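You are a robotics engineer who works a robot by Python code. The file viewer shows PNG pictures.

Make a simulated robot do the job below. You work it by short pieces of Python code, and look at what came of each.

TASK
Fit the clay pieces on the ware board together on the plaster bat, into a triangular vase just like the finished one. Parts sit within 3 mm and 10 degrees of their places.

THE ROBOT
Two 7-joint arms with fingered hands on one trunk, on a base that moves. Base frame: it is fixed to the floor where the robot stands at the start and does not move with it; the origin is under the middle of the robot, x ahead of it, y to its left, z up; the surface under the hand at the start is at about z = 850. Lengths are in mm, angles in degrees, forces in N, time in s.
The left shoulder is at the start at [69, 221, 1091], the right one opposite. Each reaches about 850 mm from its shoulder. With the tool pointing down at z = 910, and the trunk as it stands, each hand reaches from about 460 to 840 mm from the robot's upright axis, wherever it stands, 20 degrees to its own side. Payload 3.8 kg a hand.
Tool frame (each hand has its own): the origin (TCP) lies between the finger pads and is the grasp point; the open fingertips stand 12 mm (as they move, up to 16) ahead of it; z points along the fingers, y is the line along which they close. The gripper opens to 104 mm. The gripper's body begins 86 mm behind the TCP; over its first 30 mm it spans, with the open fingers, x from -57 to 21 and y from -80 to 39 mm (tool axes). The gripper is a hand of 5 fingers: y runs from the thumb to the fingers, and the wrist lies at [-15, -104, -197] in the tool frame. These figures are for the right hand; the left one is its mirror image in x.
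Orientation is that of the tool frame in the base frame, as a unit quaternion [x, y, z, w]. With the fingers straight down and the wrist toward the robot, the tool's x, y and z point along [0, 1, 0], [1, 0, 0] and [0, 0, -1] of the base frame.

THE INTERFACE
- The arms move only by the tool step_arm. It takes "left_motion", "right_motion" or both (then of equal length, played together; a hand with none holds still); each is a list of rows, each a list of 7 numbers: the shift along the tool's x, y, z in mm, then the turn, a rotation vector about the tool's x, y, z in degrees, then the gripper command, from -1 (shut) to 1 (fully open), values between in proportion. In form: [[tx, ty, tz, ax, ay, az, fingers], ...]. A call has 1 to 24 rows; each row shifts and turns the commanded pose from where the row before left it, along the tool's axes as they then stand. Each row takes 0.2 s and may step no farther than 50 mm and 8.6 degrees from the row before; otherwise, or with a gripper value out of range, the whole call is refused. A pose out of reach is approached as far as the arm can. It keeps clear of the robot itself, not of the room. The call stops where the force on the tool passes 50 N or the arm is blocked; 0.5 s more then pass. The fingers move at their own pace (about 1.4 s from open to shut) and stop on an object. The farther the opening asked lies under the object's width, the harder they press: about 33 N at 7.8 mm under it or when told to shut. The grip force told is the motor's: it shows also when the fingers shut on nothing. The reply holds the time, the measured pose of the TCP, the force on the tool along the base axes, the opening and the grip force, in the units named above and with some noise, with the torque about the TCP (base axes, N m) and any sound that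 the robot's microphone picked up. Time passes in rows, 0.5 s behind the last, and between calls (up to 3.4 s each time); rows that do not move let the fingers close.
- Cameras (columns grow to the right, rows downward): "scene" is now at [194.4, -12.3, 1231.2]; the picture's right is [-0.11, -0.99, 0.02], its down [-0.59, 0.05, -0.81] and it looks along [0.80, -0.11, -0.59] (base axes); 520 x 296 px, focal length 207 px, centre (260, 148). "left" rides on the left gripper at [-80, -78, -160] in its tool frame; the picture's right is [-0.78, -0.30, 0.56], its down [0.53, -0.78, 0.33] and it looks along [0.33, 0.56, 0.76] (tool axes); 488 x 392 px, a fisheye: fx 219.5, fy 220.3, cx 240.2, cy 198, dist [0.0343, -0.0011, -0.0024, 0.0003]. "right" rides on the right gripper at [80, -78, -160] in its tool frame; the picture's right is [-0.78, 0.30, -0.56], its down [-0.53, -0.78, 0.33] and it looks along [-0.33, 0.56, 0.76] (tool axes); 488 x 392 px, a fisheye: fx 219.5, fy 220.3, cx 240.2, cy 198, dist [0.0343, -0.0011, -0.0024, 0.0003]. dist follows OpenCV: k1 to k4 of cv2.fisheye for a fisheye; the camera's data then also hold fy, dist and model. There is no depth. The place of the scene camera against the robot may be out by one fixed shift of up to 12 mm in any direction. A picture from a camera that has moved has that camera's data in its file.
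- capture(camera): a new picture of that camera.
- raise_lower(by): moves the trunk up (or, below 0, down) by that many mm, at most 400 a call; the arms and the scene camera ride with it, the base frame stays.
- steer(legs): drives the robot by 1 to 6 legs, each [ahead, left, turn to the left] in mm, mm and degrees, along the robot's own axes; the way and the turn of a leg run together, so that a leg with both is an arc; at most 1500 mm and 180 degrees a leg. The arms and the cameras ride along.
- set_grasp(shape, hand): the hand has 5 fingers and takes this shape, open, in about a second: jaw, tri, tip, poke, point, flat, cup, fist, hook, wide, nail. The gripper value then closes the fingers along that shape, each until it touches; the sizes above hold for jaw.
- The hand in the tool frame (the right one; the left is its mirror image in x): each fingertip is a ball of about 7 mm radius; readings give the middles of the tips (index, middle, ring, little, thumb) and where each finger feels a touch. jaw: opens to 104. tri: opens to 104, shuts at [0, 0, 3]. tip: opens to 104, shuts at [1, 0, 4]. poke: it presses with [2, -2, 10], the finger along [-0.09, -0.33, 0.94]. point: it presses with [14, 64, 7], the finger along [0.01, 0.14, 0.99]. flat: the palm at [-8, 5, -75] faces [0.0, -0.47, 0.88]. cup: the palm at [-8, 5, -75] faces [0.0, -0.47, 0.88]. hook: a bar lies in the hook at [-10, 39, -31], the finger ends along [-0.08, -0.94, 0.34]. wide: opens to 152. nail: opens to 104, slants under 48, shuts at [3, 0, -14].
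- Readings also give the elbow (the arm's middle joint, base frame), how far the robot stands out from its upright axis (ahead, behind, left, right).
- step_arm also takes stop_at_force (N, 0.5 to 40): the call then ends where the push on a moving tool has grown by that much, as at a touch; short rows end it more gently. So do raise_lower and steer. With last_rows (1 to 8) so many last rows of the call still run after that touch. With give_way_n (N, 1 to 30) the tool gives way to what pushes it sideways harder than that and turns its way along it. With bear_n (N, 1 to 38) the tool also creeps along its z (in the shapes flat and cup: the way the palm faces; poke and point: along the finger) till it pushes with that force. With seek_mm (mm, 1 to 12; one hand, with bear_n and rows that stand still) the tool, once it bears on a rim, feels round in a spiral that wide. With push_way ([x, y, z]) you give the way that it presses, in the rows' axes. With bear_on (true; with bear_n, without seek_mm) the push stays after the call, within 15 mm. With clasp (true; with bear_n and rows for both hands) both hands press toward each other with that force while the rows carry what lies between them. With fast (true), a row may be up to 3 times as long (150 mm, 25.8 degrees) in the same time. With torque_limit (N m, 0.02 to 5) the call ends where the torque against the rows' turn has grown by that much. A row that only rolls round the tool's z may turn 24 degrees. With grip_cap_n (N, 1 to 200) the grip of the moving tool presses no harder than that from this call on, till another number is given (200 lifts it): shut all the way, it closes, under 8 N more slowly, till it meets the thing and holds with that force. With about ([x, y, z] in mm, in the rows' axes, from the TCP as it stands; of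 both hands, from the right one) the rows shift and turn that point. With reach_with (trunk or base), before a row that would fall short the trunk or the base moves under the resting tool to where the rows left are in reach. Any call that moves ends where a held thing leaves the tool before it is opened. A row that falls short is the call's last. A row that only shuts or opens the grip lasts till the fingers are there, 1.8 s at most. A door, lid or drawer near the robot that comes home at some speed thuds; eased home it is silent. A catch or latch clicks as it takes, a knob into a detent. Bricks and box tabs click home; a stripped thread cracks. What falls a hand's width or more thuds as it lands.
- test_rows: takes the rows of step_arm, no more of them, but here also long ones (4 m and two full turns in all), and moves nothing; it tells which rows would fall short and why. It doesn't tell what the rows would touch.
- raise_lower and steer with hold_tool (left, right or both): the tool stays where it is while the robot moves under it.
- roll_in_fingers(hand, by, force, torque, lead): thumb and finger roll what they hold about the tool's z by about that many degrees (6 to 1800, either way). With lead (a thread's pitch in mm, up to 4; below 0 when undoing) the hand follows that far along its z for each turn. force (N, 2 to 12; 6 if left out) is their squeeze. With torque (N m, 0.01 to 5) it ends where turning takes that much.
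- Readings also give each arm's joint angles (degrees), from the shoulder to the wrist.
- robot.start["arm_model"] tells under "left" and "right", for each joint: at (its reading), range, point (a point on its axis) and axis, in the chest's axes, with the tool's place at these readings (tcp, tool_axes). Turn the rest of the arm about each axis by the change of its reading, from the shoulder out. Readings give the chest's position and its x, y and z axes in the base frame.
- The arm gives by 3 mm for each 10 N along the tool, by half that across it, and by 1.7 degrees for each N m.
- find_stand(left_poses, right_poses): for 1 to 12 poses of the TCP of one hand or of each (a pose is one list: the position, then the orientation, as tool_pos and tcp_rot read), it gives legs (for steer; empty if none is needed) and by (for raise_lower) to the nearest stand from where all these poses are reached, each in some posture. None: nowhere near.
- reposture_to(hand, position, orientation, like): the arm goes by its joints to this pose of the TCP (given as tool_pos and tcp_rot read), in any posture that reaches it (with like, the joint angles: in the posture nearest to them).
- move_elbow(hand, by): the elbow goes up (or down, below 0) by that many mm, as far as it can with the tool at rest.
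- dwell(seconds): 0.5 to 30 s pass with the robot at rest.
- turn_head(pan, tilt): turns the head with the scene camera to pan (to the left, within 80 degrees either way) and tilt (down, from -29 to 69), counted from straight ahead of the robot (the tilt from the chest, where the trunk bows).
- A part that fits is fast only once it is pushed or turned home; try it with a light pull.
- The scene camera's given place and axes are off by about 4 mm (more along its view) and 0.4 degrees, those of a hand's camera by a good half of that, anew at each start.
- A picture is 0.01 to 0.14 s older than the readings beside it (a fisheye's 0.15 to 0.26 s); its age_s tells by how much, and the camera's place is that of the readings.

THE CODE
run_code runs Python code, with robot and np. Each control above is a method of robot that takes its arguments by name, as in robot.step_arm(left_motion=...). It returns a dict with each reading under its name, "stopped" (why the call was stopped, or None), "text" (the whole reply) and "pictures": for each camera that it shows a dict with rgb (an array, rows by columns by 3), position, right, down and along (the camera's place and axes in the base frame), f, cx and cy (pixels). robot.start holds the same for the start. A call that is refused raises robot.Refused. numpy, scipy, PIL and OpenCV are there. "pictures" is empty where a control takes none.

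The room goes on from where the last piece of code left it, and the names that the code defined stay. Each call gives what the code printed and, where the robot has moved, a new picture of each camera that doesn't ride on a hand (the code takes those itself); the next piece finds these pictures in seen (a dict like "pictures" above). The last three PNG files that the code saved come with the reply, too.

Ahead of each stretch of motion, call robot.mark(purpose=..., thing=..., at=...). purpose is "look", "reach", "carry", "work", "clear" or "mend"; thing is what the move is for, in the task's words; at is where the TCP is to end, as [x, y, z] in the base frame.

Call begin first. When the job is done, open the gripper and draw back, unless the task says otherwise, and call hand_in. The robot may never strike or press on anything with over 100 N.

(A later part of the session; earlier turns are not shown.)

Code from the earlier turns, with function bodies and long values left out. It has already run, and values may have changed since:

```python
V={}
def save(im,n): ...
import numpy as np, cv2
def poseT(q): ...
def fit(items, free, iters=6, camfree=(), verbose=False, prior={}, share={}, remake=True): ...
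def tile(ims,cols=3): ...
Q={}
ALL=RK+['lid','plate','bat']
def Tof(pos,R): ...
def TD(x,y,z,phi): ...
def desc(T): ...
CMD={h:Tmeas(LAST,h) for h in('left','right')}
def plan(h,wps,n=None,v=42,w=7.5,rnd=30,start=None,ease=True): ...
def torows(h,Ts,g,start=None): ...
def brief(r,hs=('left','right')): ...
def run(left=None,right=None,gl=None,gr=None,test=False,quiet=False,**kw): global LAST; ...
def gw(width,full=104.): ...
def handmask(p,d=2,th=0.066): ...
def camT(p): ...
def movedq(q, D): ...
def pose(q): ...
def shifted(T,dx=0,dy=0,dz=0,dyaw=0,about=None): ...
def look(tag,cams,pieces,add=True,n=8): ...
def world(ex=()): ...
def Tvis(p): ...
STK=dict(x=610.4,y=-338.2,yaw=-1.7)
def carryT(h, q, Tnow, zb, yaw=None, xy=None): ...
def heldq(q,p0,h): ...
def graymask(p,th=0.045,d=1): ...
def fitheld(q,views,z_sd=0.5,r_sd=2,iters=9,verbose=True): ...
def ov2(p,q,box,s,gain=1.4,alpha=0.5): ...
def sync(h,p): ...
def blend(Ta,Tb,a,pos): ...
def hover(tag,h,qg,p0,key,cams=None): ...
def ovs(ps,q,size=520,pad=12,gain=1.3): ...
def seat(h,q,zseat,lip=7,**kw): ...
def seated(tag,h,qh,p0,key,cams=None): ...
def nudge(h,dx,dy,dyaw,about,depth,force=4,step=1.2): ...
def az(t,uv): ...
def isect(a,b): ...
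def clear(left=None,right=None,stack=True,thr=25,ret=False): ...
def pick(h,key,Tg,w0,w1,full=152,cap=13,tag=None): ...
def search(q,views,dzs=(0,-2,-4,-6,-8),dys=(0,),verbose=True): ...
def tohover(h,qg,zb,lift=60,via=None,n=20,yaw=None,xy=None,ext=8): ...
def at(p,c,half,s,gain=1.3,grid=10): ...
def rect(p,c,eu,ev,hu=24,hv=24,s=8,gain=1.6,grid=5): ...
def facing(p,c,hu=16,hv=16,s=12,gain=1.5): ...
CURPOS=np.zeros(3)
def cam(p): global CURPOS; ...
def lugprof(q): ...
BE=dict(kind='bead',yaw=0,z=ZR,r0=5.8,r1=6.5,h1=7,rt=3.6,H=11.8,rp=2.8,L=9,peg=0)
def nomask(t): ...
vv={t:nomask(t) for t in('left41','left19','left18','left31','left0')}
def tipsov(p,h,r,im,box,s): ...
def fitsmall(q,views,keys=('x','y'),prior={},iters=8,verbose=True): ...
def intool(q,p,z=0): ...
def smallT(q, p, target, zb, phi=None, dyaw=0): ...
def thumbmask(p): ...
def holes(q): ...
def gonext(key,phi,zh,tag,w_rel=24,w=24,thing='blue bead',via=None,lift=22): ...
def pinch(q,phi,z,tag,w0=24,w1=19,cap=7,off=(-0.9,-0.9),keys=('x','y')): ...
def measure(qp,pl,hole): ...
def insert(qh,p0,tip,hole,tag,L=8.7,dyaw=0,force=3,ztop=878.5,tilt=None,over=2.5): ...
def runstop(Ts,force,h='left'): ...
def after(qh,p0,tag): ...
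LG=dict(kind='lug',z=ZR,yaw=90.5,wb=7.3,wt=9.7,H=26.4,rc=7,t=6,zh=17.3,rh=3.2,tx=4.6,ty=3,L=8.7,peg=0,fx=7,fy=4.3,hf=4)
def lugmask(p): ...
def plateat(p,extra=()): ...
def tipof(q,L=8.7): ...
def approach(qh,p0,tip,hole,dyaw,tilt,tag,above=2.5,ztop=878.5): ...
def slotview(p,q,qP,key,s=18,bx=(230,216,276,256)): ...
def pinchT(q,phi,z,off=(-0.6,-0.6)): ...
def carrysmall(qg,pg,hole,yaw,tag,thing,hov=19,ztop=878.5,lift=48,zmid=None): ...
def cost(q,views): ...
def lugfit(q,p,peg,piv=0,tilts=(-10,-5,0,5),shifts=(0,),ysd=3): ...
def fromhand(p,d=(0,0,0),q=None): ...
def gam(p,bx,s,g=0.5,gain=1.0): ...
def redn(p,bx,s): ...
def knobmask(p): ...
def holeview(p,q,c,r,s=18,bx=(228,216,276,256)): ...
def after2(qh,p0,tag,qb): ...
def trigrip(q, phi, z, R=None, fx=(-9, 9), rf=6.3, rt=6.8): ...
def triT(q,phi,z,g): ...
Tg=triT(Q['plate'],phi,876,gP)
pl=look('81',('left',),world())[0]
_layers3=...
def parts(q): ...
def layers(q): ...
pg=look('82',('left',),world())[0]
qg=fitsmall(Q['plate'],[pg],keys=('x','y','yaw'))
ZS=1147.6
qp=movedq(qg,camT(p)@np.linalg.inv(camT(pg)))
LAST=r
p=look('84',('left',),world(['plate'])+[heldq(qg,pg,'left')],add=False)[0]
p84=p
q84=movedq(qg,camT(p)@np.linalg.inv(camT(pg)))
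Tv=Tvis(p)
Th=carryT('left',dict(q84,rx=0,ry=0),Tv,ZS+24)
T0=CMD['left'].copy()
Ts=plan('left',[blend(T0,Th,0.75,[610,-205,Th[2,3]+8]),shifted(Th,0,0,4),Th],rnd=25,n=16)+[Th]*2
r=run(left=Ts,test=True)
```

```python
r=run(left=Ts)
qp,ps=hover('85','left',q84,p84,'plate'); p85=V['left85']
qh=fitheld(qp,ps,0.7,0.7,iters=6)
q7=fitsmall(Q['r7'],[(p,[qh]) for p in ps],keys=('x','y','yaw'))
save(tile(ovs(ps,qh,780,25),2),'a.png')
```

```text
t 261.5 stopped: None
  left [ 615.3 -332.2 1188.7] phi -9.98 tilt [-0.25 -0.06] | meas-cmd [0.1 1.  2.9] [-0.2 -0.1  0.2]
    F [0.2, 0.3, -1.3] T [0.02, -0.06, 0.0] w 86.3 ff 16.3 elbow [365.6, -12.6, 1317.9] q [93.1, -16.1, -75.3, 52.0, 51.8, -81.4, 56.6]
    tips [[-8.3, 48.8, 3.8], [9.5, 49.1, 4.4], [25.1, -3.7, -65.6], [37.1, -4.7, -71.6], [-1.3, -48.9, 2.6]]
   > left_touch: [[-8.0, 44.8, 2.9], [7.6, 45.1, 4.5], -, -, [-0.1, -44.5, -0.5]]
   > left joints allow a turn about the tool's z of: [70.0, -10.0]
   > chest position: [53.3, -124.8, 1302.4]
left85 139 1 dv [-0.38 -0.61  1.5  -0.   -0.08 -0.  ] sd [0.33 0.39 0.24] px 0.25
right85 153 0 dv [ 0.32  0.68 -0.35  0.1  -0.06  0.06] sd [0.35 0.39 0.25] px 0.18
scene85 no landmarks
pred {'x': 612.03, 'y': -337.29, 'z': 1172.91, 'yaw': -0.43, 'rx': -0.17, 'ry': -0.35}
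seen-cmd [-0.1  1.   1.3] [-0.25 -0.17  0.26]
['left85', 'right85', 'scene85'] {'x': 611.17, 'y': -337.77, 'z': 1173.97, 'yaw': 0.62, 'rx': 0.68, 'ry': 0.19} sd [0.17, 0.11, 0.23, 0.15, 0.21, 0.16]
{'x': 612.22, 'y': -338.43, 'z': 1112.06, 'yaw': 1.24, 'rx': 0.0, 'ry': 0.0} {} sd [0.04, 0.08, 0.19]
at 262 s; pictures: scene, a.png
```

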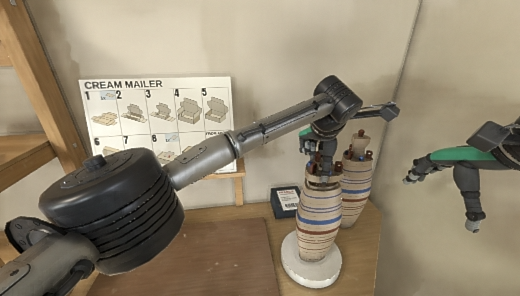

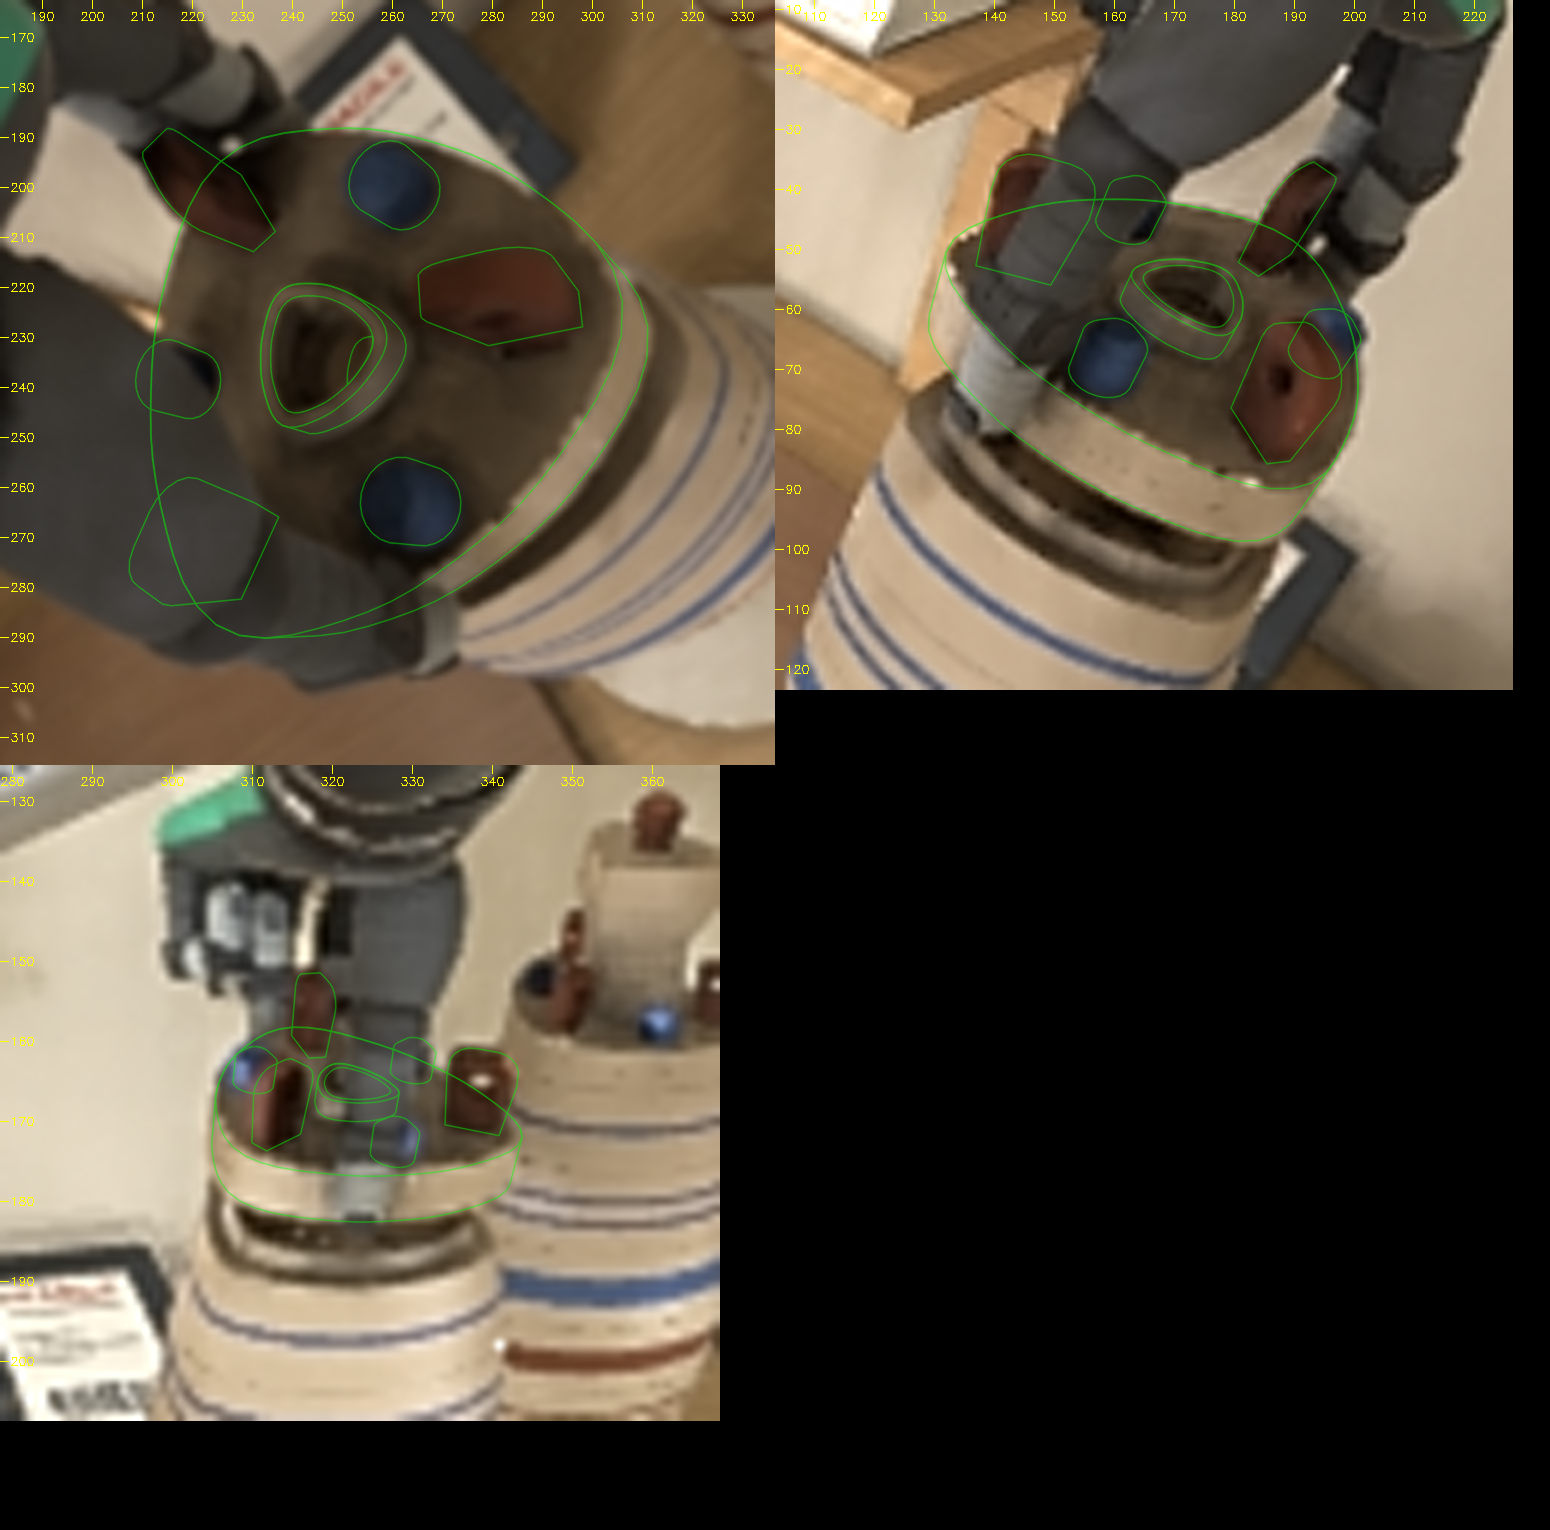

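```python
STK.update(x=611.9,y=-338.5,yaw=0.3)
qh.update(x=611.4,y=-337.6,z=1173.6,rx=0.2,ry=0,yaw=0.2)
r=seat('left',qh,ZS,force=6,over=4.5,step=1.3)
qs=seated('86','left',qh,p85,'plate')
```

```text
t 265.0 stopped: stopped in row 15 (left hand): the force on the tool changed by as much as was asked; the commanded pose now lies on the row's line, as far along as the tool got
  left [ 616.6 -332.8 1160.5] phi -9.90 tilt [-0.25 -0.06] | meas-cmd [1.  0.5 4. ] [-0.  -0.1  0.2]
    F [-0.3, 0.0, 0.1] T [0.02, 0.0, 0.06] w 84.6 ff 16.0 elbow [368.1, -9.1, 1322.9] q [95.8, -15.0, -85.0, 52.8, 59.5, -76.2, 60.5]
    tips [[-9.3, 49.1, 3.7], [9.5, 49.1, 4.4], [25.1, -3.7, -65.6], [37.1, -4.7, -71.6], [0.8, -49.1, 2.7]]
   > left_touch: [[-7.6, 44.5, 2.4], [7.1, 45.0, 3.9], -, -, [2.0, -44.0, 0.7]]
   > left joints allow a turn about the tool's z of: [70.0, -10.0]
   > chest position: [52.9, -125.3, 1300.7]
   > stopped in row 15 (left hand): the force on the tool changed by as much as was asked; the commanded pose now lies on the row's line, as far along as the tool got
stop in row 15 commanded down 30.2
went down (reading) 28.2 of 26.0
left86 156 1 dv [-0.24  0.22 -0.06  0.   -0.01 -0.07] sd [0.3  0.32 0.21] px 0.24
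right86 151 0 dv [ 0.23  1.03 -0.28  0.13 -0.06  0.07] sd [0.34 0.38 0.23] px 0.18
scene86 no landmarks
pred {'x': 612.07, 'y': -337.83, 'z': 1147.94, 'yaw': 0.33, 'rx': 0.23, 'ry': 0.08}
seen-cmd [0.1 0.9 2.3] [-0.02 -0.09  0.29]
['left86', 'right86', 'scene86'] {'x': 611.31, 'y': -338.06, 'z': 1149.06, 'yaw': 0.22, 'rx': -0.59, 'ry': 0.86} sd [0.17, 0.12, 0.24, 0.18, 0.22, 0.2]
at 265 s; pictures: scene, a.png
```

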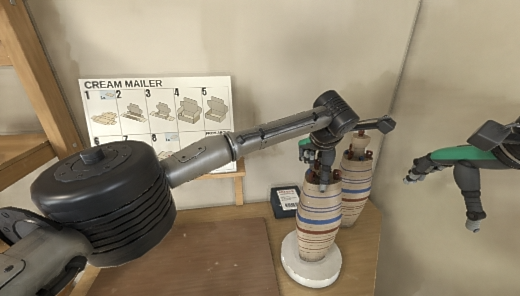

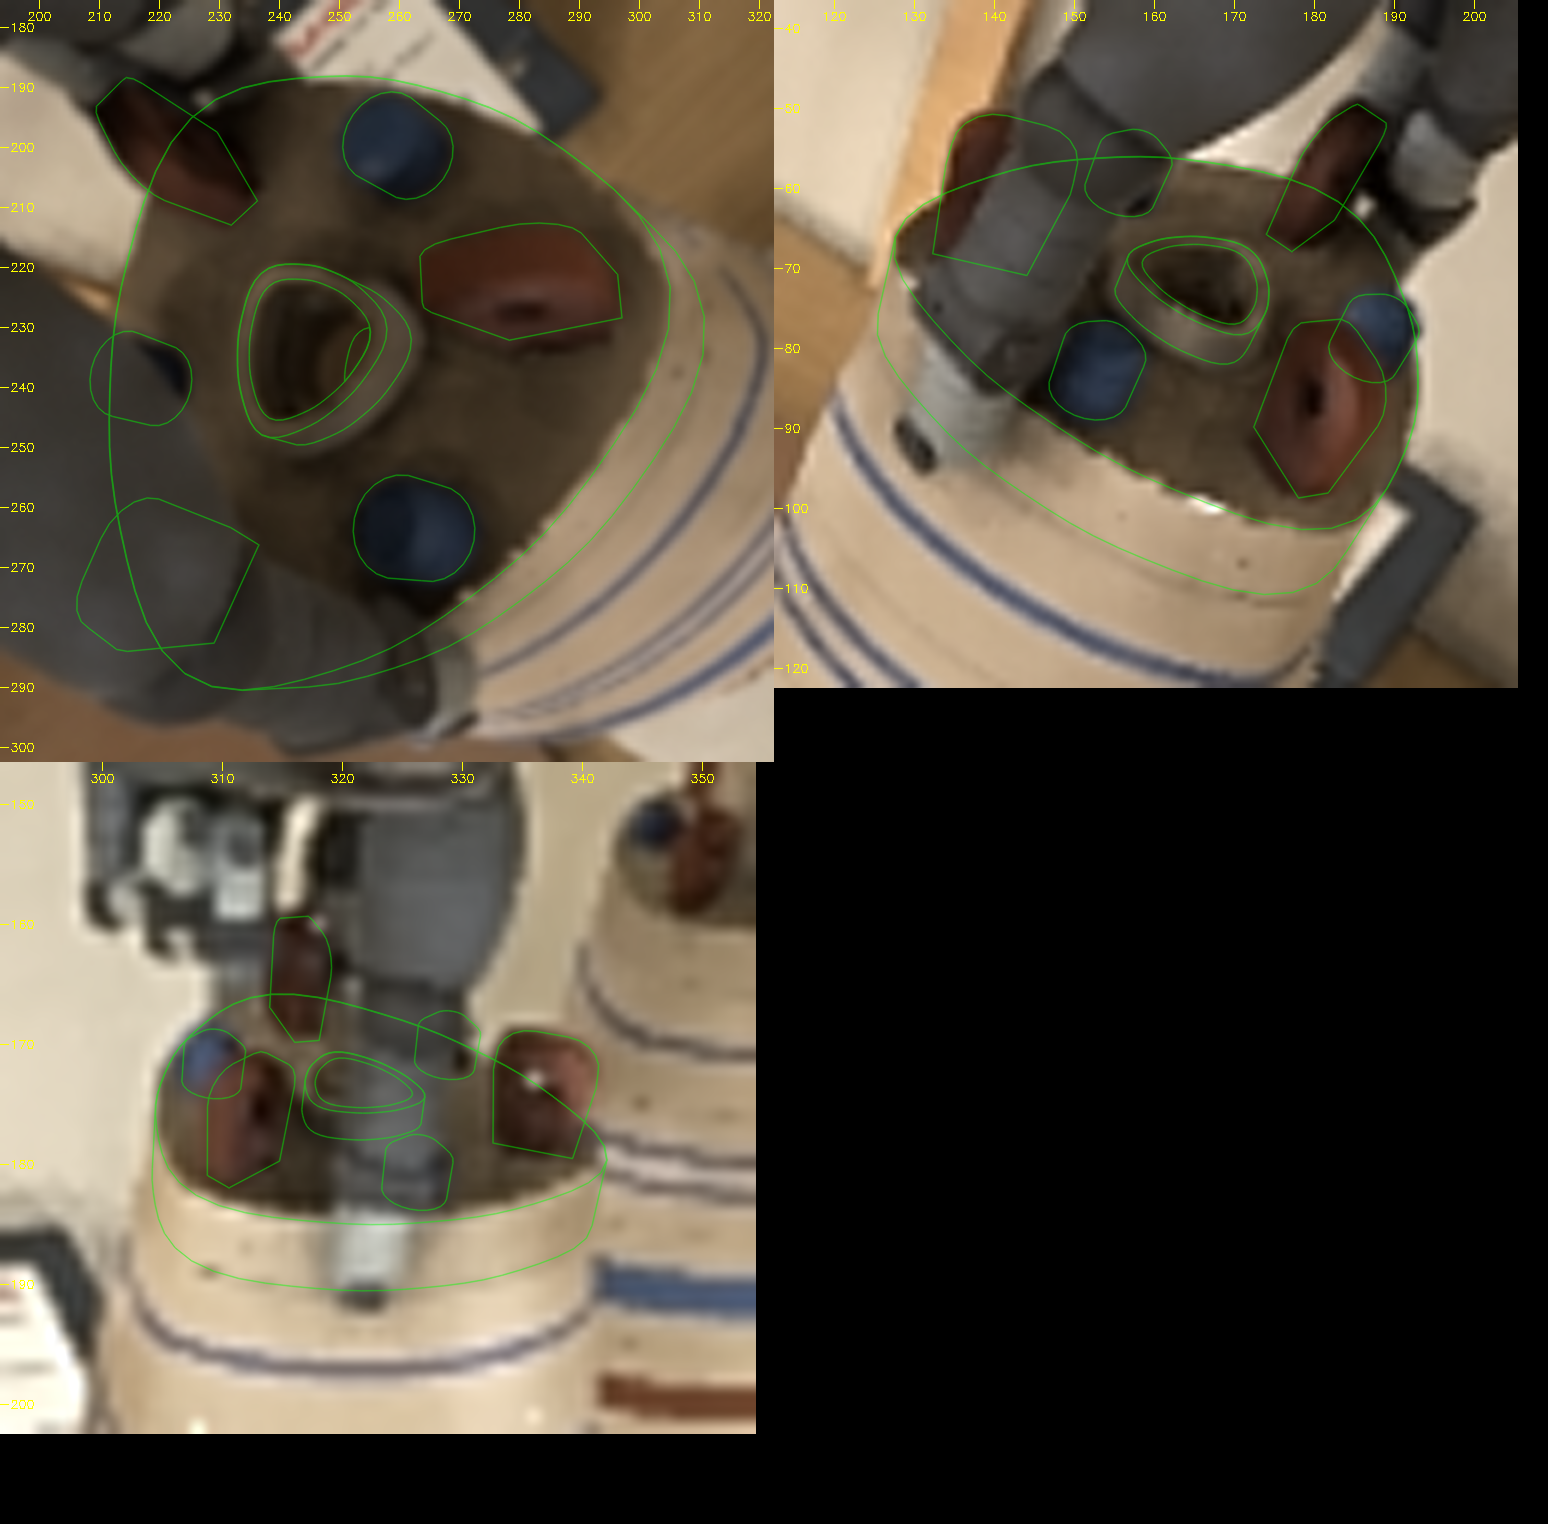

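```python
Q['plate_board']=dict(Q['plate']); Q['plate']=dict(qs,prior={},rx=0,ry=0,z=1148.4,x=611.6); STK['top']=1191
vs=[vv[t] for t in('left41','left42','left47','left57','left62','left76')]
Q['neck']=qn=fitsmall(Q['neck'],vs,keys=('x','y','yaw','H','Rb','Rt','Rl','Ri','hl','a','b'),prior={'hl':(6.5,0.5)},iters=9)
for t in('left80','left78','left79'): vv[t]=nomask(t)
Q['flare']=qf=fitsmall(Q['flare'],[vv[t] for t in('left41','left42','left76','left45','left49','left54','left78','left79')],keys=('x','y','yaw','H','Rb','Rt','Rl','Ri','hl','a','b'),prior={'hl':(6.5,0.5),'Rb':(18.4,0.3)},iters=9)
qd=fitsmall(dict(Q['lid'],kind='lid'),[vv[t] for t in('left41','left42','left57','left76','left45','left49','left54')],keys=('x','y','yaw','H','Rb','Rt','a','b'),iters=9); Q['lid']=dict(qd,kind='lid2')
print([(round(q['a'],3),round(q['b'],3)) for q in(qn,qf,qd)])
phi=qn['yaw']-7; gN=trigrip(qn,phi,27.5); print(gN)
Tg=triT(qn,phi,893.3,gN); Th=shifted(Tg,0,0,26)
T0=CMD['left'].copy(); T1=shifted(T0,0,0,56); T2=blend(T1,Th,0.3,[590,-215,1212])
Ts=[T0,T0]+plan('left',[T1,T2,shifted(Th,6,-14,30),Th],rnd=22,n=20)+[Th]
g=[gw(94),1]+[1]*7+[gw(w) for w in np.linspace(95,48,9)]+[gw(48)]*5
r=run(left=Ts,gl=g,test=True); clear(left=Ts,thr=45)
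for z in(1196,1232): robot_r=robot.test_rows(left_motion=torows('left',[TD(614,-336,z,-7)],[1.])); print(z,robot_r['text'][:200])
```

```text
{'x': 482.58, 'y': 57.84, 'z': 862.35, 'yaw': 0.47, 'rx': 0.0, 'ry': 0.0} {'H': 31.96, 'Rb': 20.77, 'Rt': 18.49, 'Rl': 11.89, 'Ri': 8.23, 'hl': 5.97, 'a': 0.1, 'b': 0.02} sd [0.05, 0.03, 0.16, 0.11, 0.05, 0.04, 0.05, 0.06, 0.12, 0.0, 0.0]
{'x': 483.89, 'y': -79.55, 'z': 862.35, 'yaw': 14.46, 'rx': 0.0, 'ry': 0.0} {'H': 19.45, 'Rb': 18.96, 'Rt': 26.21, 'Rl': 19.45, 'Ri': 16.1, 'hl': 6.43, 'a': 0.1, 'b': 0.02} sd [0.03, 0.03, 0.1, 0.07, 0.07, 0.03, 0.04, 0.04, 0.09, 0.0, 0.0]
{'x': 478.47, 'y': -6.77, 'z': 862.35, 'yaw': -9.8, 'rx': 0.0, 'ry': 0.0} {'H': 16.45, 'Rb': 26.32, 'Rt': 26.27, 'a': 0.1, 'b': 0.02} sd [0.02, 0.02, 0.11, 0.04, 0.06, 0.02, 0.0, 0.0]
[(np.float64(0.102), np.float64(0.022)), (np.float64(0.102), np.float64(0.022)), (np.float64(0.102), np.float64(0.02))]
{'ox': np.float64(-1.5), 'oy': np.float64(-0.1), 'span': np.float64(48.6), 'fy': np.float64(24.4), 'ty': np.float64(-24.2), 'ang': array([-33.,  38.,  -0.])}
23 rows: every row is in reach
left fingertips at the last pose, as now bent (base frame): [[531.0, 44.0, 914.0], [533.0, 62.0, 914.0], [482.0, 84.0, 984.0], [482.0, 96.0, 989.0], [434.0, 64.0, 915.0]]
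{'left-stack': (-11.0, 0, 'thumb'), 'arms': (61.0, 0, 'camera/knuckle')}
1196 every row is in reach
left fingertips at the last pose, as now bent (base frame): [[663.0, -351.0, 1192.0], [665.0, -333.0, 1191.0], [615.0, -311.0, 1262.0], [615.0, -299.0, 1267.0], [567.0, -331.0, 1
1232 every row is in reach
left fingertips at the last pose, as now bent (base frame): [[663.0, -351.0, 1228.0], [665.0, -333.0, 1227.0], [615.0, -311.0, 1298.0], [615.0, -299.0, 1303.0], [567.0, -331.0, 1
at 265 s; pictures: scene
```

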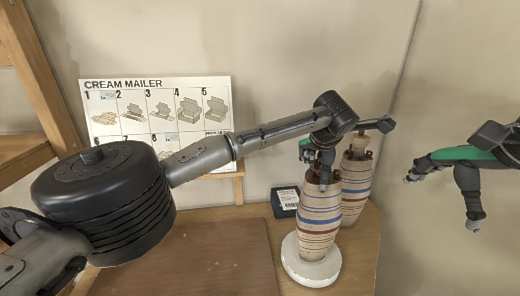

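```python
robot.mark(purpose='reach',thing='neck',at=[float(v) for v in Tg[:3,3]])
r=run(left=Ts,gl=g)
ps=look('87',('left','right','scene'),world()); pl,pr,psn=ps; psn['mask']=graymask(psn); pl['mask']=handmask(pl,1); sync('left',pl)
qn=fitsmall(Q['neck'],[pl],keys=('x','y','yaw'))
qP=fitheld(Q['plate'],[pr],0.3,0.3,iters=6)
save(tile([ovs([pl],qn,700,25,1.5)[0],ovs([pr],qP,800,20,1.4)[0]],2),'a.png')
```

```text
t 271.6 stopped: None
  left [482.   58.8 917.2] phi -6.49 tilt [-0.16  0.01] | meas-cmd [-0.9 -0.5 -2.1] [-0.2  0.   0. ]
    F [0.5, 0.3, 0.4] T [0.02, 0.01, 0.01] w 48.2 ff 0.1 elbow [228.3, 349.6, 1242.3] q [70.5, 65.3, -103.3, 124.5, 24.6, -54.9, 77.5]
    tips [[-7.4, 30.9, 4.6], [9.8, 31.2, 3.7], [25.6, -6.1, -55.7], [35.9, -8.3, -62.1], [0.7, -32.4, 3.9]]
   > left joints allow a turn about the tool's z of: [40.0, -110.0]
   > chest position: [53.2, -124.5, 1301.6]
left87 145 0 dv [ 0.17 -0.15 -0.01 -0.04 -0.06 -0.  ] sd [0.2 0.1 0.1] px 0.31
right87 145 0 dv [ 0.67  0.99 -0.05  0.12 -0.1   0.07] sd [0.34 0.38 0.23] px 0.18
scene87 no landmarks
seen-cmd [-2.4 -1.2 -0.9] [-0.2   0.03  0.12]
{'x': 482.35, 'y': 58.3, 'z': 862.35, 'yaw': 2.0, 'rx': 0.0, 'ry': 0.0} {} sd [0.06, 0.1, 0.53]
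['right87'] {'x': 612.27, 'y': -338.05, 'z': 1148.7, 'yaw': 0.56, 'rx': 0.05, 'ry': -0.05} sd [0.34, 0.15, 0.19, 0.25, 0.19, 0.15]
at 272 s; pictures: scene, a.png
```

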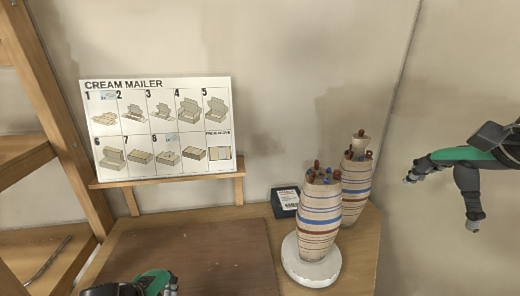

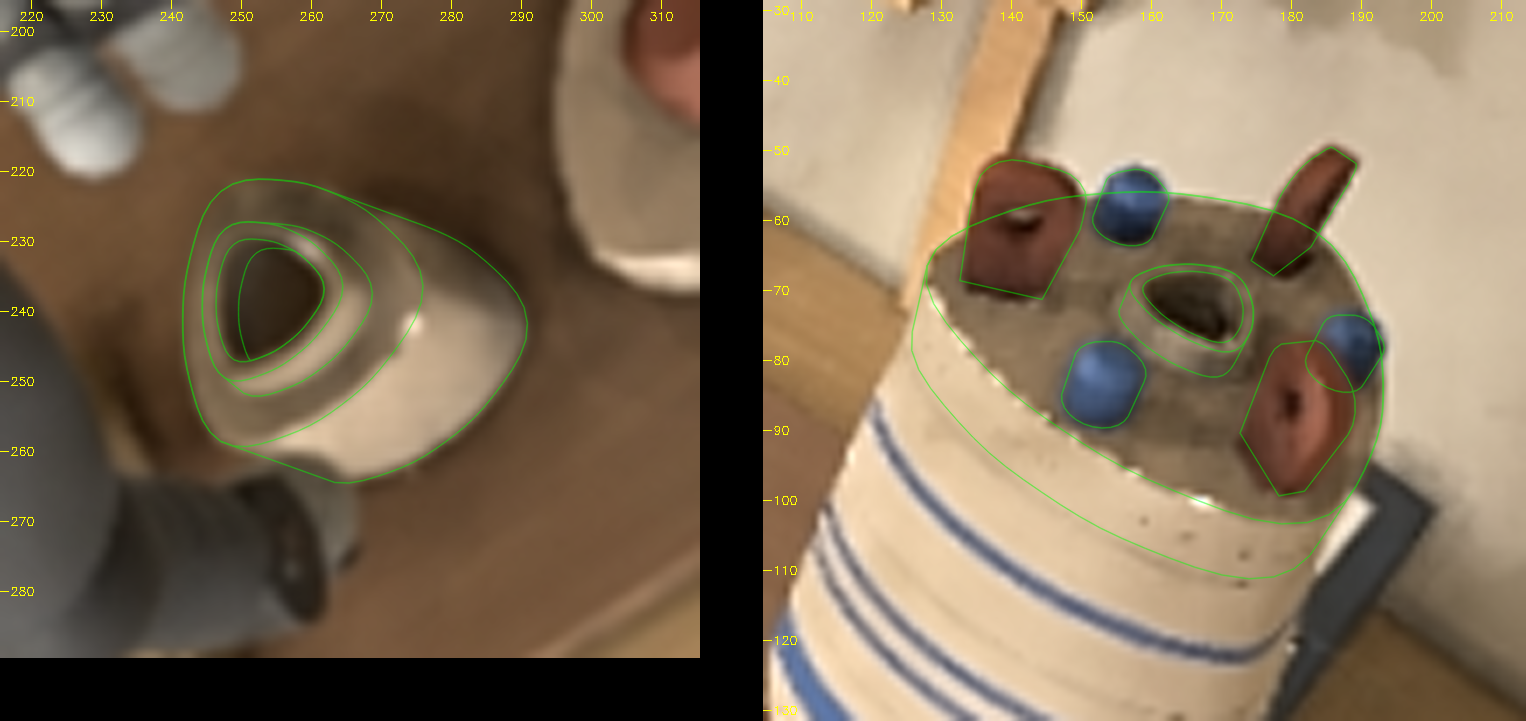

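```python
Q['plate']=dict(qP,prior={},rx=0,ry=0,x=612.0); Q['neck'].update(x=482.45,y=58.1,yaw=1.0)
def tripick(key,phi,z,g,w0,w1,cap,tag,dox=0.4,doy=0.6):
    Tg=triT(Q[key],phi,z,dict(g,ox=g['ox']+dox,oy=g['oy']+doy)); T0=CMD['left']
    Ts=plan('left',[Tof(Tg[:3,3]+[0,0,0.55*(T0[2,3]-z)],Tg[:3,:3]),Tg],n=4,rnd=4)+[Tg]*3
    r=run(left=Ts,gl=[gw(w0)]*3+[gw(w1),-1,-1,-1],grip_cap_n=cap)
    p=look(tag,('left',),world())[0]; p['mask']=handmask(p,1); sync('left',p)
    q=fitsmall(Q[key],[p],keys=('x','y','yaw')); print(intool(q,p))
    save(ovs([p],q,800,25,1.7)[0],'a.png'); return q,p
qg,pg=tripick('neck',phi,893.6,gN,47,41,9,'88')
```

```text
t 274.1 stopped: None
  left [484.5  58.7 892.5] phi -6.49 tilt [-0.16  0.01] | meas-cmd [ 2.4 -0.5 -1.1] [-0.2  0.   0. ]
    F [0.4, -0.4, -0.6] T [-0.01, 0.02, 0.01] w 32.9 ff 5.8 elbow [234.1, 343.2, 1230.8] q [68.7, 63.0, -105.2, 120.9, 20.9, -52.7, 80.3]
    tips [[-8.5, 22.0, 3.6], [9.5, 23.2, 3.5], [24.9, -7.2, -59.8], [35.4, -7.0, -66.3], [-0.7, -23.7, 1.9]]
   > left_touch: [[-5.9, 16.8, 4.0], [6.4, 18.2, 3.5], -, -, [0.9, -18.5, 2.6]]
   > left joints allow a turn about the tool's z of: [40.0, -120.0]
   > chest position: [50.4, -124.2, 1302.9]
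left88 148 0 dv [-1.12 -0.35 -1.1  -0.04 -0.04 -0.01] sd [0.16 0.08 0.09] px 0.33
seen-cmd [ 0.8 -1.2  0.8] [-0.18  0.03  0.11]
{'x': 482.93, 'y': 57.61, 'z': 862.35, 'yaw': 0.13, 'rx': 0.0, 'ry': 0.0} {} sd [0.07, 0.08, 0.59]
[-0.32  0.11 32.05]
at 274 s; pictures: scene, a.png
```

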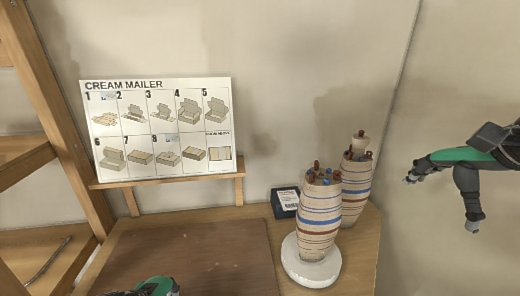

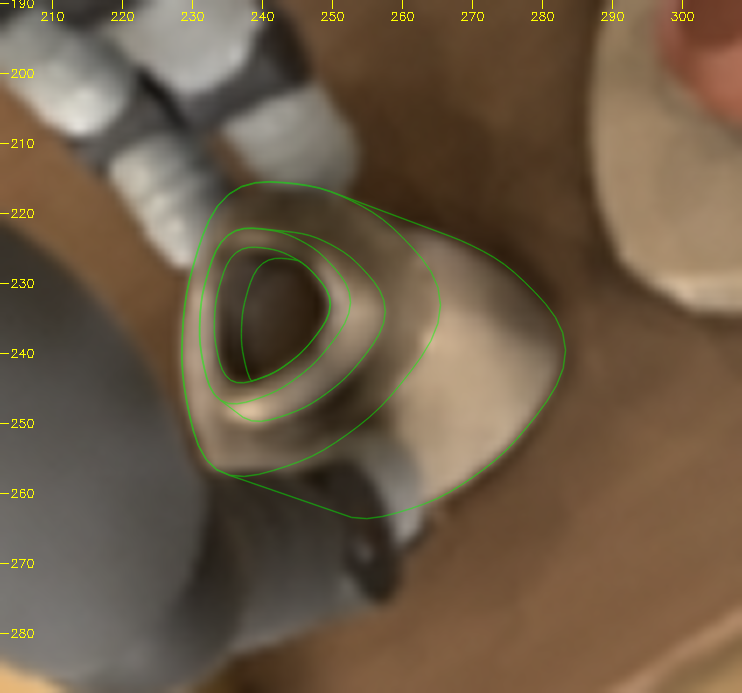

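```python
STK.update(x=611.8,y=-338.2,yaw=0.3); ZS=1164.9
T0=CMD['left'].copy(); Th=carryT('left',qg,T0,ZS+34)
robot.mark(purpose='carry',thing='neck',at=[float(v) for v in shifted(Th,0,0,-34)[:3,3]])
def liftcheck(key,qg,pg,tag,dz=22,bx=(205,195,305,285)):
    T0=CMD['left'].copy(); r=run(left=plan('left',[shifted(T0,0,0,dz)],n=3))
    p=look(tag,('left',),world([key])+[heldq(qg,pg,'left')],add=False)[0]; p['mask']=handmask(p,1); sync('left',p)
    qp=movedq(qg,camT(p)@np.linalg.inv(camT(pg))); print('pred',pose(qp))
    save(tile([ov2(p,qp,bx,8,1.6),ov2(pg,qg,bx,8,1.6)],2),'a.png'); return qp,p
q89,p89=liftcheck('neck',qg,pg,'89')
```

```text
t 275.2 stopped: None
  left [482.1  58.4 915.1] phi -6.49 tilt [-0.16  0.01] | meas-cmd [-0.5 -0.  -1.1] [-0.2  0.   0. ]
    F [0.1, -0.5, 0.2] T [0.02, -0.01, -0.01] w 31.6 ff 5.7 elbow [228.8, 346.7, 1242.5] q [70.5, 64.8, -104.0, 123.9, 23.9, -54.5, 78.2]
    tips [[-8.5, 22.0, 3.6], [9.5, 23.2, 3.5], [25.6, -5.8, -66.4], [37.3, -4.9, -70.0], [-0.4, -24.0, 3.5]]
   > left_touch: [[-6.4, 16.7, 4.1], [6.0, 17.9, 4.4], -, -, [0.0, -18.0, 3.2]]
   > left joints allow a turn about the tool's z of: [40.0, -110.0]
   > chest position: [50.3, -124.2, 1302.9]
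left89 160 0 dv [-0.92 -1.01  0.62 -0.03 -0.06 -0.01] sd [0.16 0.09 0.09] px 0.36
seen-cmd [-0.8 -0.7 -0.4] [-0.21 -0.03  0.11]
pred {'x': 481.93, 'y': 57.3, 'z': 883.7, 'yaw': 0.13, 'rx': -0.04, 'ry': -0.06}
at 275 s; pictures: scene, a.png
```

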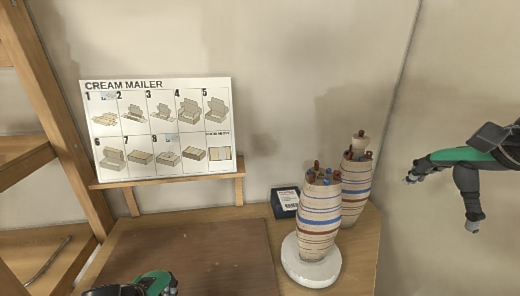

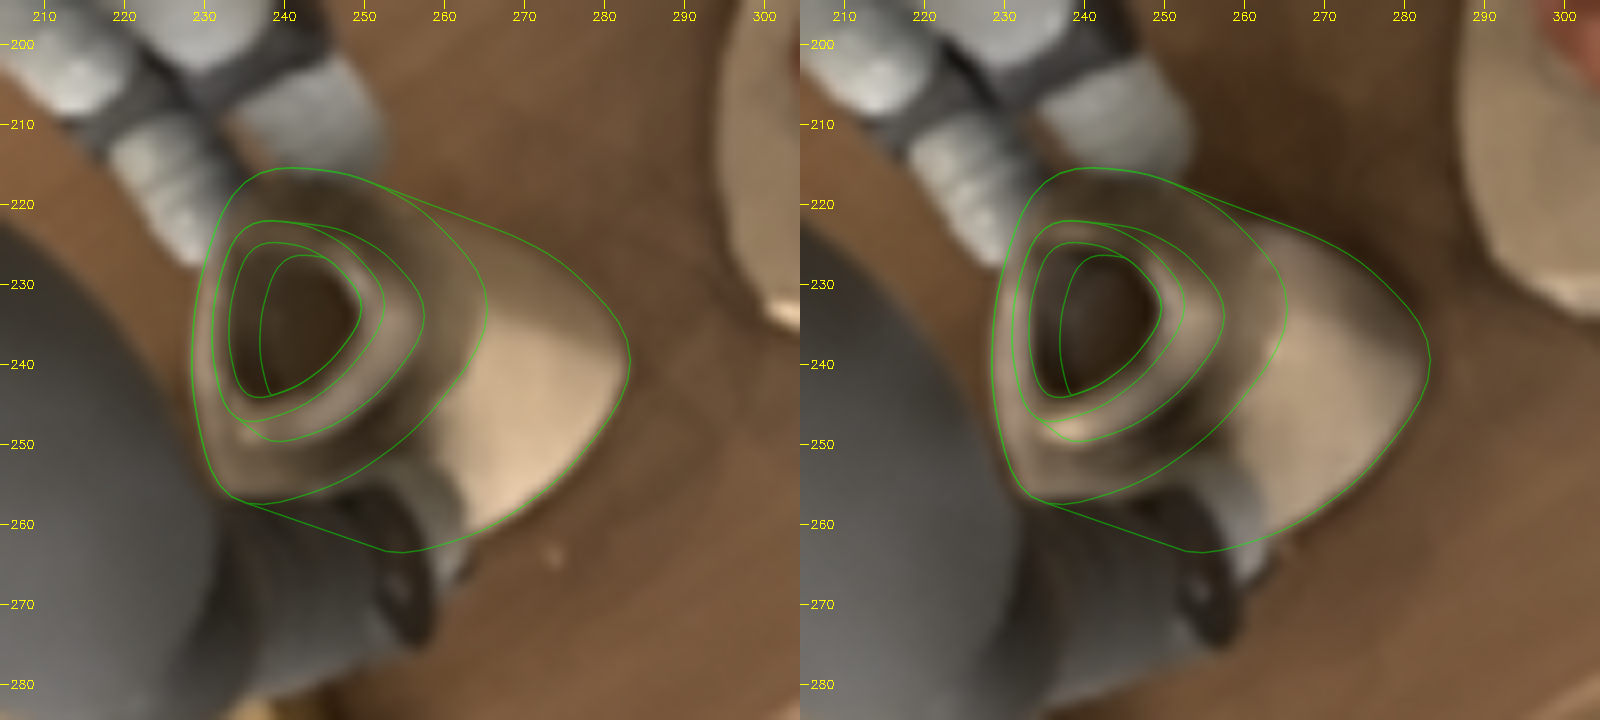

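```python
def tostack(q,p,zb,n=21,first=30):
    T0=CMD['left'].copy(); Tv=Tvis(p); Tv[:3,:3]=T0[:3,:3]
    Th=carryT('left',dict(q,rx=0,ry=0),Tv,zb)
    Ts=plan('left',[shifted(T0,3,-3,first),blend(T0,Th,0.8,[Th[0,3]-25,Th[1,3]+105,Th[2,3]+8]),shifted(Th,0,0,5),Th],rnd=22,n=n)+[Th]*2
    r=run(left=Ts,test=True); clear(left=Ts,thr=40); return Ts,'every row' in r['text']
Ts,ok=tostack(q89,p89,ZS+34)
if ok:
    r=run(left=Ts)
    qp,ps=hover('90','left',q89,p89,'neck'); p90=V['left90']; p90['mask']=handmask(p90,1)
    qh=fitheld(qp,ps[:2],0.7,1.5,iters=6)
    qP=fitsmall(Q['plate'],[(p,[qh]) for p in ps[:2]],keys=('x','y','yaw'))
    save(tile(ovs(ps[:2],qh,780,25)+ovs(ps[:2],qP,780,12),2),'a.png')
```

```text
23 rows: every row is in reach
left fingertips at the last pose, as now bent (base frame): [[636.0, -347.0, 1227.0], [639.0, -329.0, 1227.0], [612.0, -310.0, 1297.0], [614.0, -298.0, 1301.0], [591.0, -333.0, 1228.0]]
{'left-stack': (31.9, 20, 'tip'), 'arms': (92.9, 18, 'camera/camera')}
t 279.8 stopped: None
  left [ 615.9 -335.3 1231.5] phi -6.16 tilt [-0.01 -0.16] | meas-cmd [4.2 2.5 0.6] [-0.  -0.2  0.2]
    F [-0.2, 0.4, -0.5] T [-0.01, -0.02, 0.01] w 30.5 ff 9.4 elbow [346.9, -30.9, 1371.8] q [105.7, -20.0, -85.3, 43.1, 68.2, -79.8, 58.6]
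    tips [[-8.9, 20.9, 3.8], [9.4, 22.2, 4.0], [25.6, -5.8, -66.4], [37.0, -4.8, -70.8], [-0.4, -22.4, 2.8]]
   > left_touch: [[-7.2, 16.8, 3.8], [6.2, 17.9, 4.3], -, -, [-0.8, -16.6, 3.3]]
   > left joints allow a turn about the tool's z of: [70.0, 0.0]
   > chest position: [53.2, -124.7, 1300.5]
left90 139 1 dv [-0.07  1.03  0.49  0.05 -0.01  0.15] sd [0.42 0.43 0.28] px 0.25
right90 164 0 dv [ 1.11  1.67  0.08  0.14 -0.11  0.09] sd [0.32 0.36 0.22] px 0.16
scene90 no landmarks
pred {'x': 615.03, 'y': -335.8, 'z': 1199.32, 'yaw': 0.54, 'rx': 0.08, 'ry': -0.08}
seen-cmd [3.2 2.3 0.4] [-0.09 -0.05  0.34]
['left90', 'right90'] {'x': 614.69, 'y': -334.92, 'z': 1200.84, 'yaw': -0.37, 'rx': 1.41, 'ry': -0.23} sd [0.16, 0.17, 0.63, 0.21, 0.36, 0.29]
{'x': 612.13, 'y': -338.09, 'z': 1148.7, 'yaw': 0.14, 'rx': 0.0, 'ry': 0.0} {} sd [0.07, 0.09, 0.21]
at 280 s; pictures: scene, a.png
```

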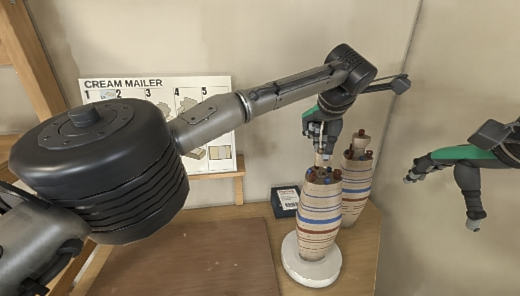

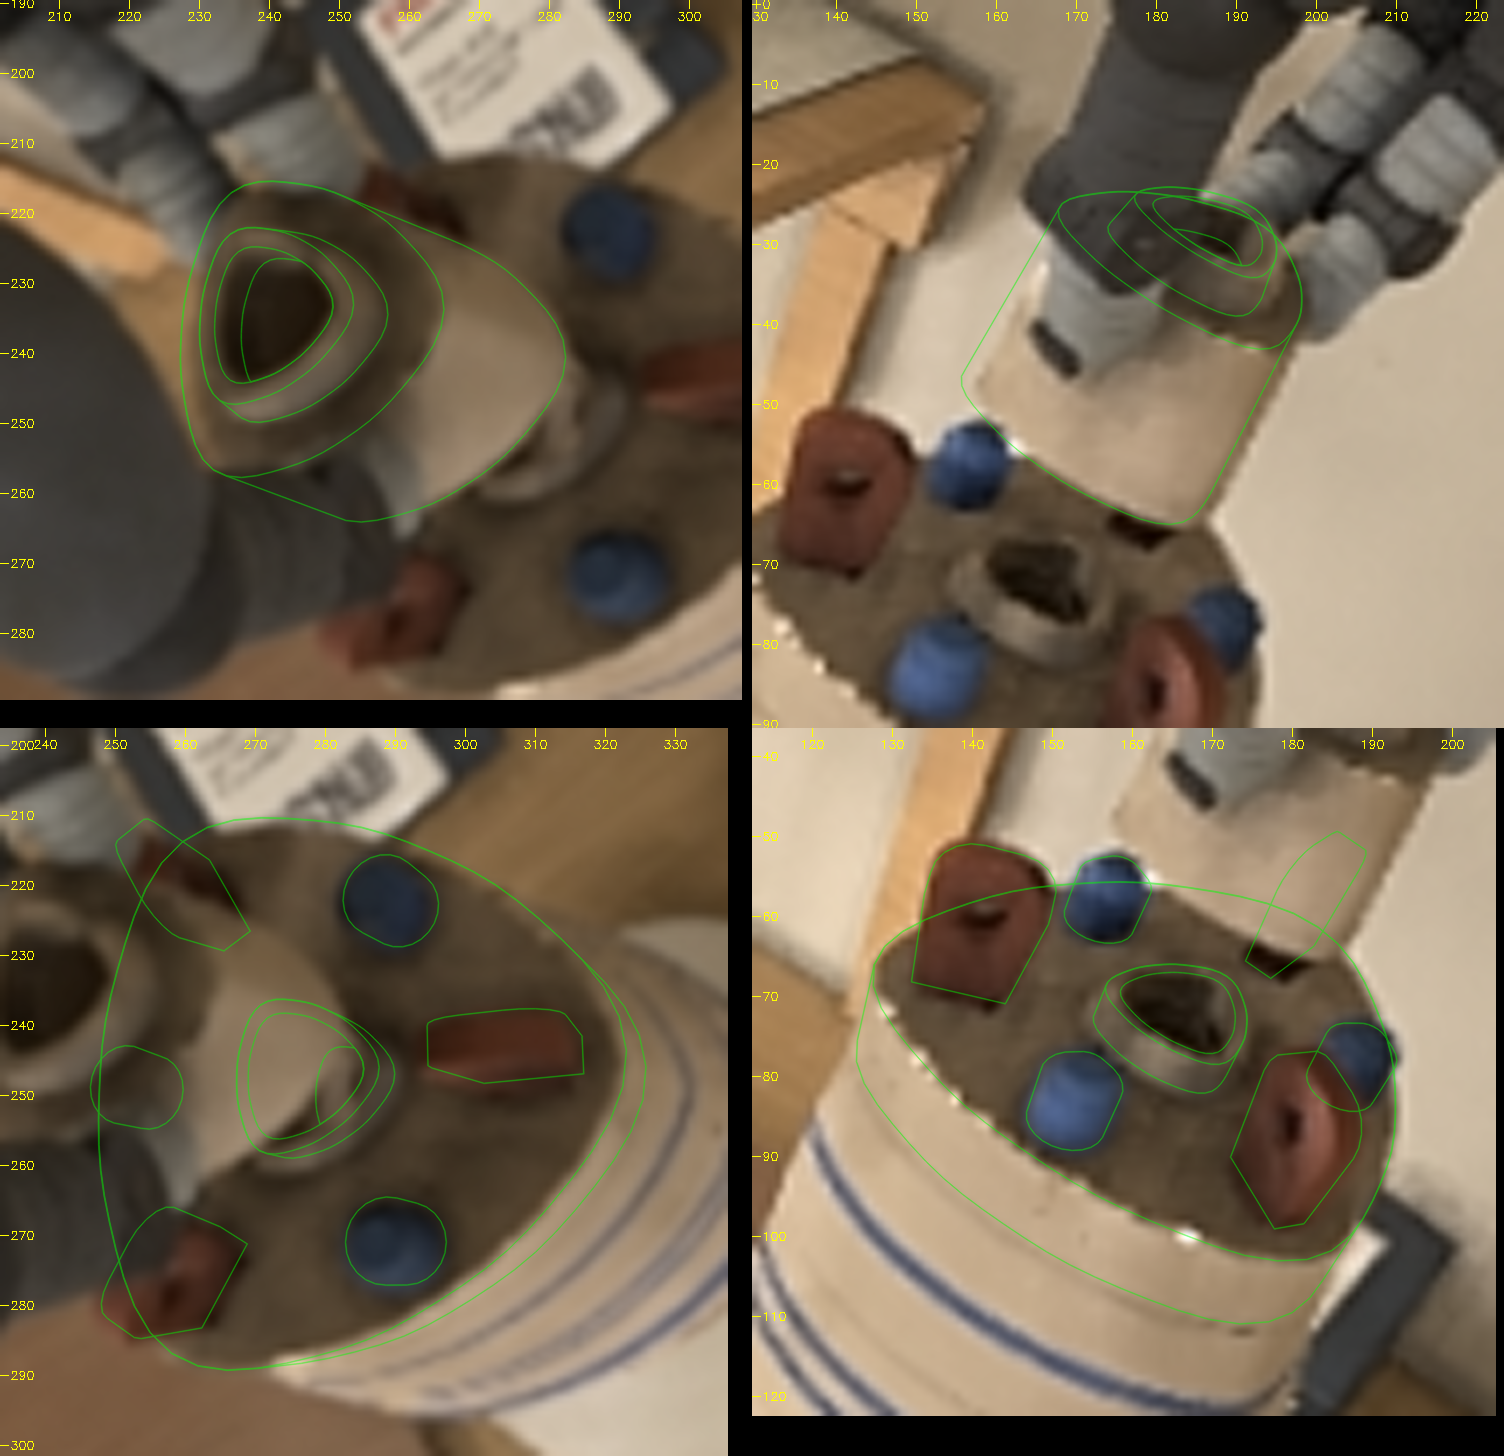

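```python
res=[]
for dy in(0,-1,-2):
    q2=fitheld(dict(qp,y=qp['y']+dy),ps[:2],0.5,0.7,iters=6); res.append((cost(q2,ps[:2]),q2)); print(round(res[-1][0],3))
qh=min(res,key=lambda a:a[0])[1]
im0=ovs(ps[:2],qh,700,20)
STK.update(x=612.0,y=-338.1,yaw=0.2)
def midstage(qh,zb,rows=(0.12,0.3,0.55,0.8,0.95,1,1),force=3):
    T0=CMD['left'].copy(); T1=shifted(T0,STK['x']-qh['x'],STK['y']-qh['y'],0,STK['yaw']-qh['yaw'],(qh['x'],qh['y'])); dz=zb-qh['z']
    Ts=[]
    for i,a in enumerate(rows):
        b=min(1,0.6*(i+1)); T=blend(T0,T1,b,T0[:3,3]*(1-b)+T1[:3,3]*b+[0,0,a*dz]); Ts.append(T)
    return runstop(Ts,force)
r=midstage(qh,ZS+11,rows=(0.08,0.2,0.4,0.6,0.8,0.94,1,1))
qp,ps=hover('91','left',qh,p90,'neck',cams=('left','right')); p91=V['left91']; p91['mask']=handmask(p91,1)
occ=parts(Q['plate'])
qh=dict(qp,prior={'z':(qp['z'],0.5),'rx':(qp['rx'],0.7),'ry':(qp['ry'],0.7)}); fit([(qh,[(p,[occ[3],occ[4]]) for p in ps])],[['x','y','yaw','z','rx','ry']]); print(pose(qh))
save(tile(im0+ovs(ps,qh,700,25),2),'a.png')
```

```text
['left90', 'right90'] {'x': 614.78, 'y': -335.03, 'z': 1200.55, 'yaw': -0.31, 'rx': 0.93, 'ry': -0.12} sd [0.16, 0.17, 0.63, 0.21, 0.33, 0.28]
4.157
['left90', 'right90'] {'x': 614.6, 'y': -336.12, 'z': 1200.85, 'yaw': 2.6, 'rx': 1.03, 'ry': 0.09} sd [0.16, 0.18, 0.73, 0.21, 0.38, 0.29]
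4.271
['left90', 'right90'] {'x': 614.59, 'y': -336.26, 'z': 1200.83, 'yaw': 3.48, 'rx': 1.41, 'ry': 0.3} sd [0.16, 0.18, 0.73, 0.19, 0.36, 0.3]
4.223
t 281.6 stopped: None
  left [ 613.6 -338.1 1206.1] phi -5.68 tilt [-0.08 -0.08] | meas-cmd [ 2.4  1.1 -0.5] [-0.1 -0.1  0.2]
    F [-0.3, -0.4, -0.3] T [-0.02, -0.01, -0.01] w 30.6 ff 9.2 elbow [354.4, -26.7, 1356.0] q [103.2, -19.1, -86.7, 46.5, 66.3, -79.0, 62.0]
    tips [[-8.9, 20.9, 3.8], [9.4, 22.2, 4.0], [25.6, -5.8, -66.4], [37.0, -4.8, -70.8], [-0.4, -22.4, 2.8]]
   > left_touch: [[-5.9, 16.8, 4.1], [6.6, 17.6, 4.1], -, -, [-0.2, -17.7, 3.5]]
   > left joints allow a turn about the tool's z of: [70.0, 0.0]
   > chest position: [53.1, -125.1, 1300.5]
down 25.4
left91 139 1 dv [-1.43  0.33 -0.51 -0.07 -0.02 -0.06] sd [0.37 0.41 0.26] px 0.22
right91 159 0 dv [ 0.66  0.82 -0.11  0.11 -0.09  0.06] sd [0.33 0.38 0.23] px 0.19
pred {'x': 611.75, 'y': -337.95, 'z': 1176.09, 'yaw': 0.19, 'rx': 0.91, 'ry': -0.26}
seen-cmd [0.6 0.9 0.3] [-0.11 -0.19  0.33]
{'x': 611.08, 'y': -338.89, 'z': 1177.29, 'yaw': -1.57, 'rx': 0.79, 'ry': -0.35}
at 282 s; pictures: scene, a.png
```

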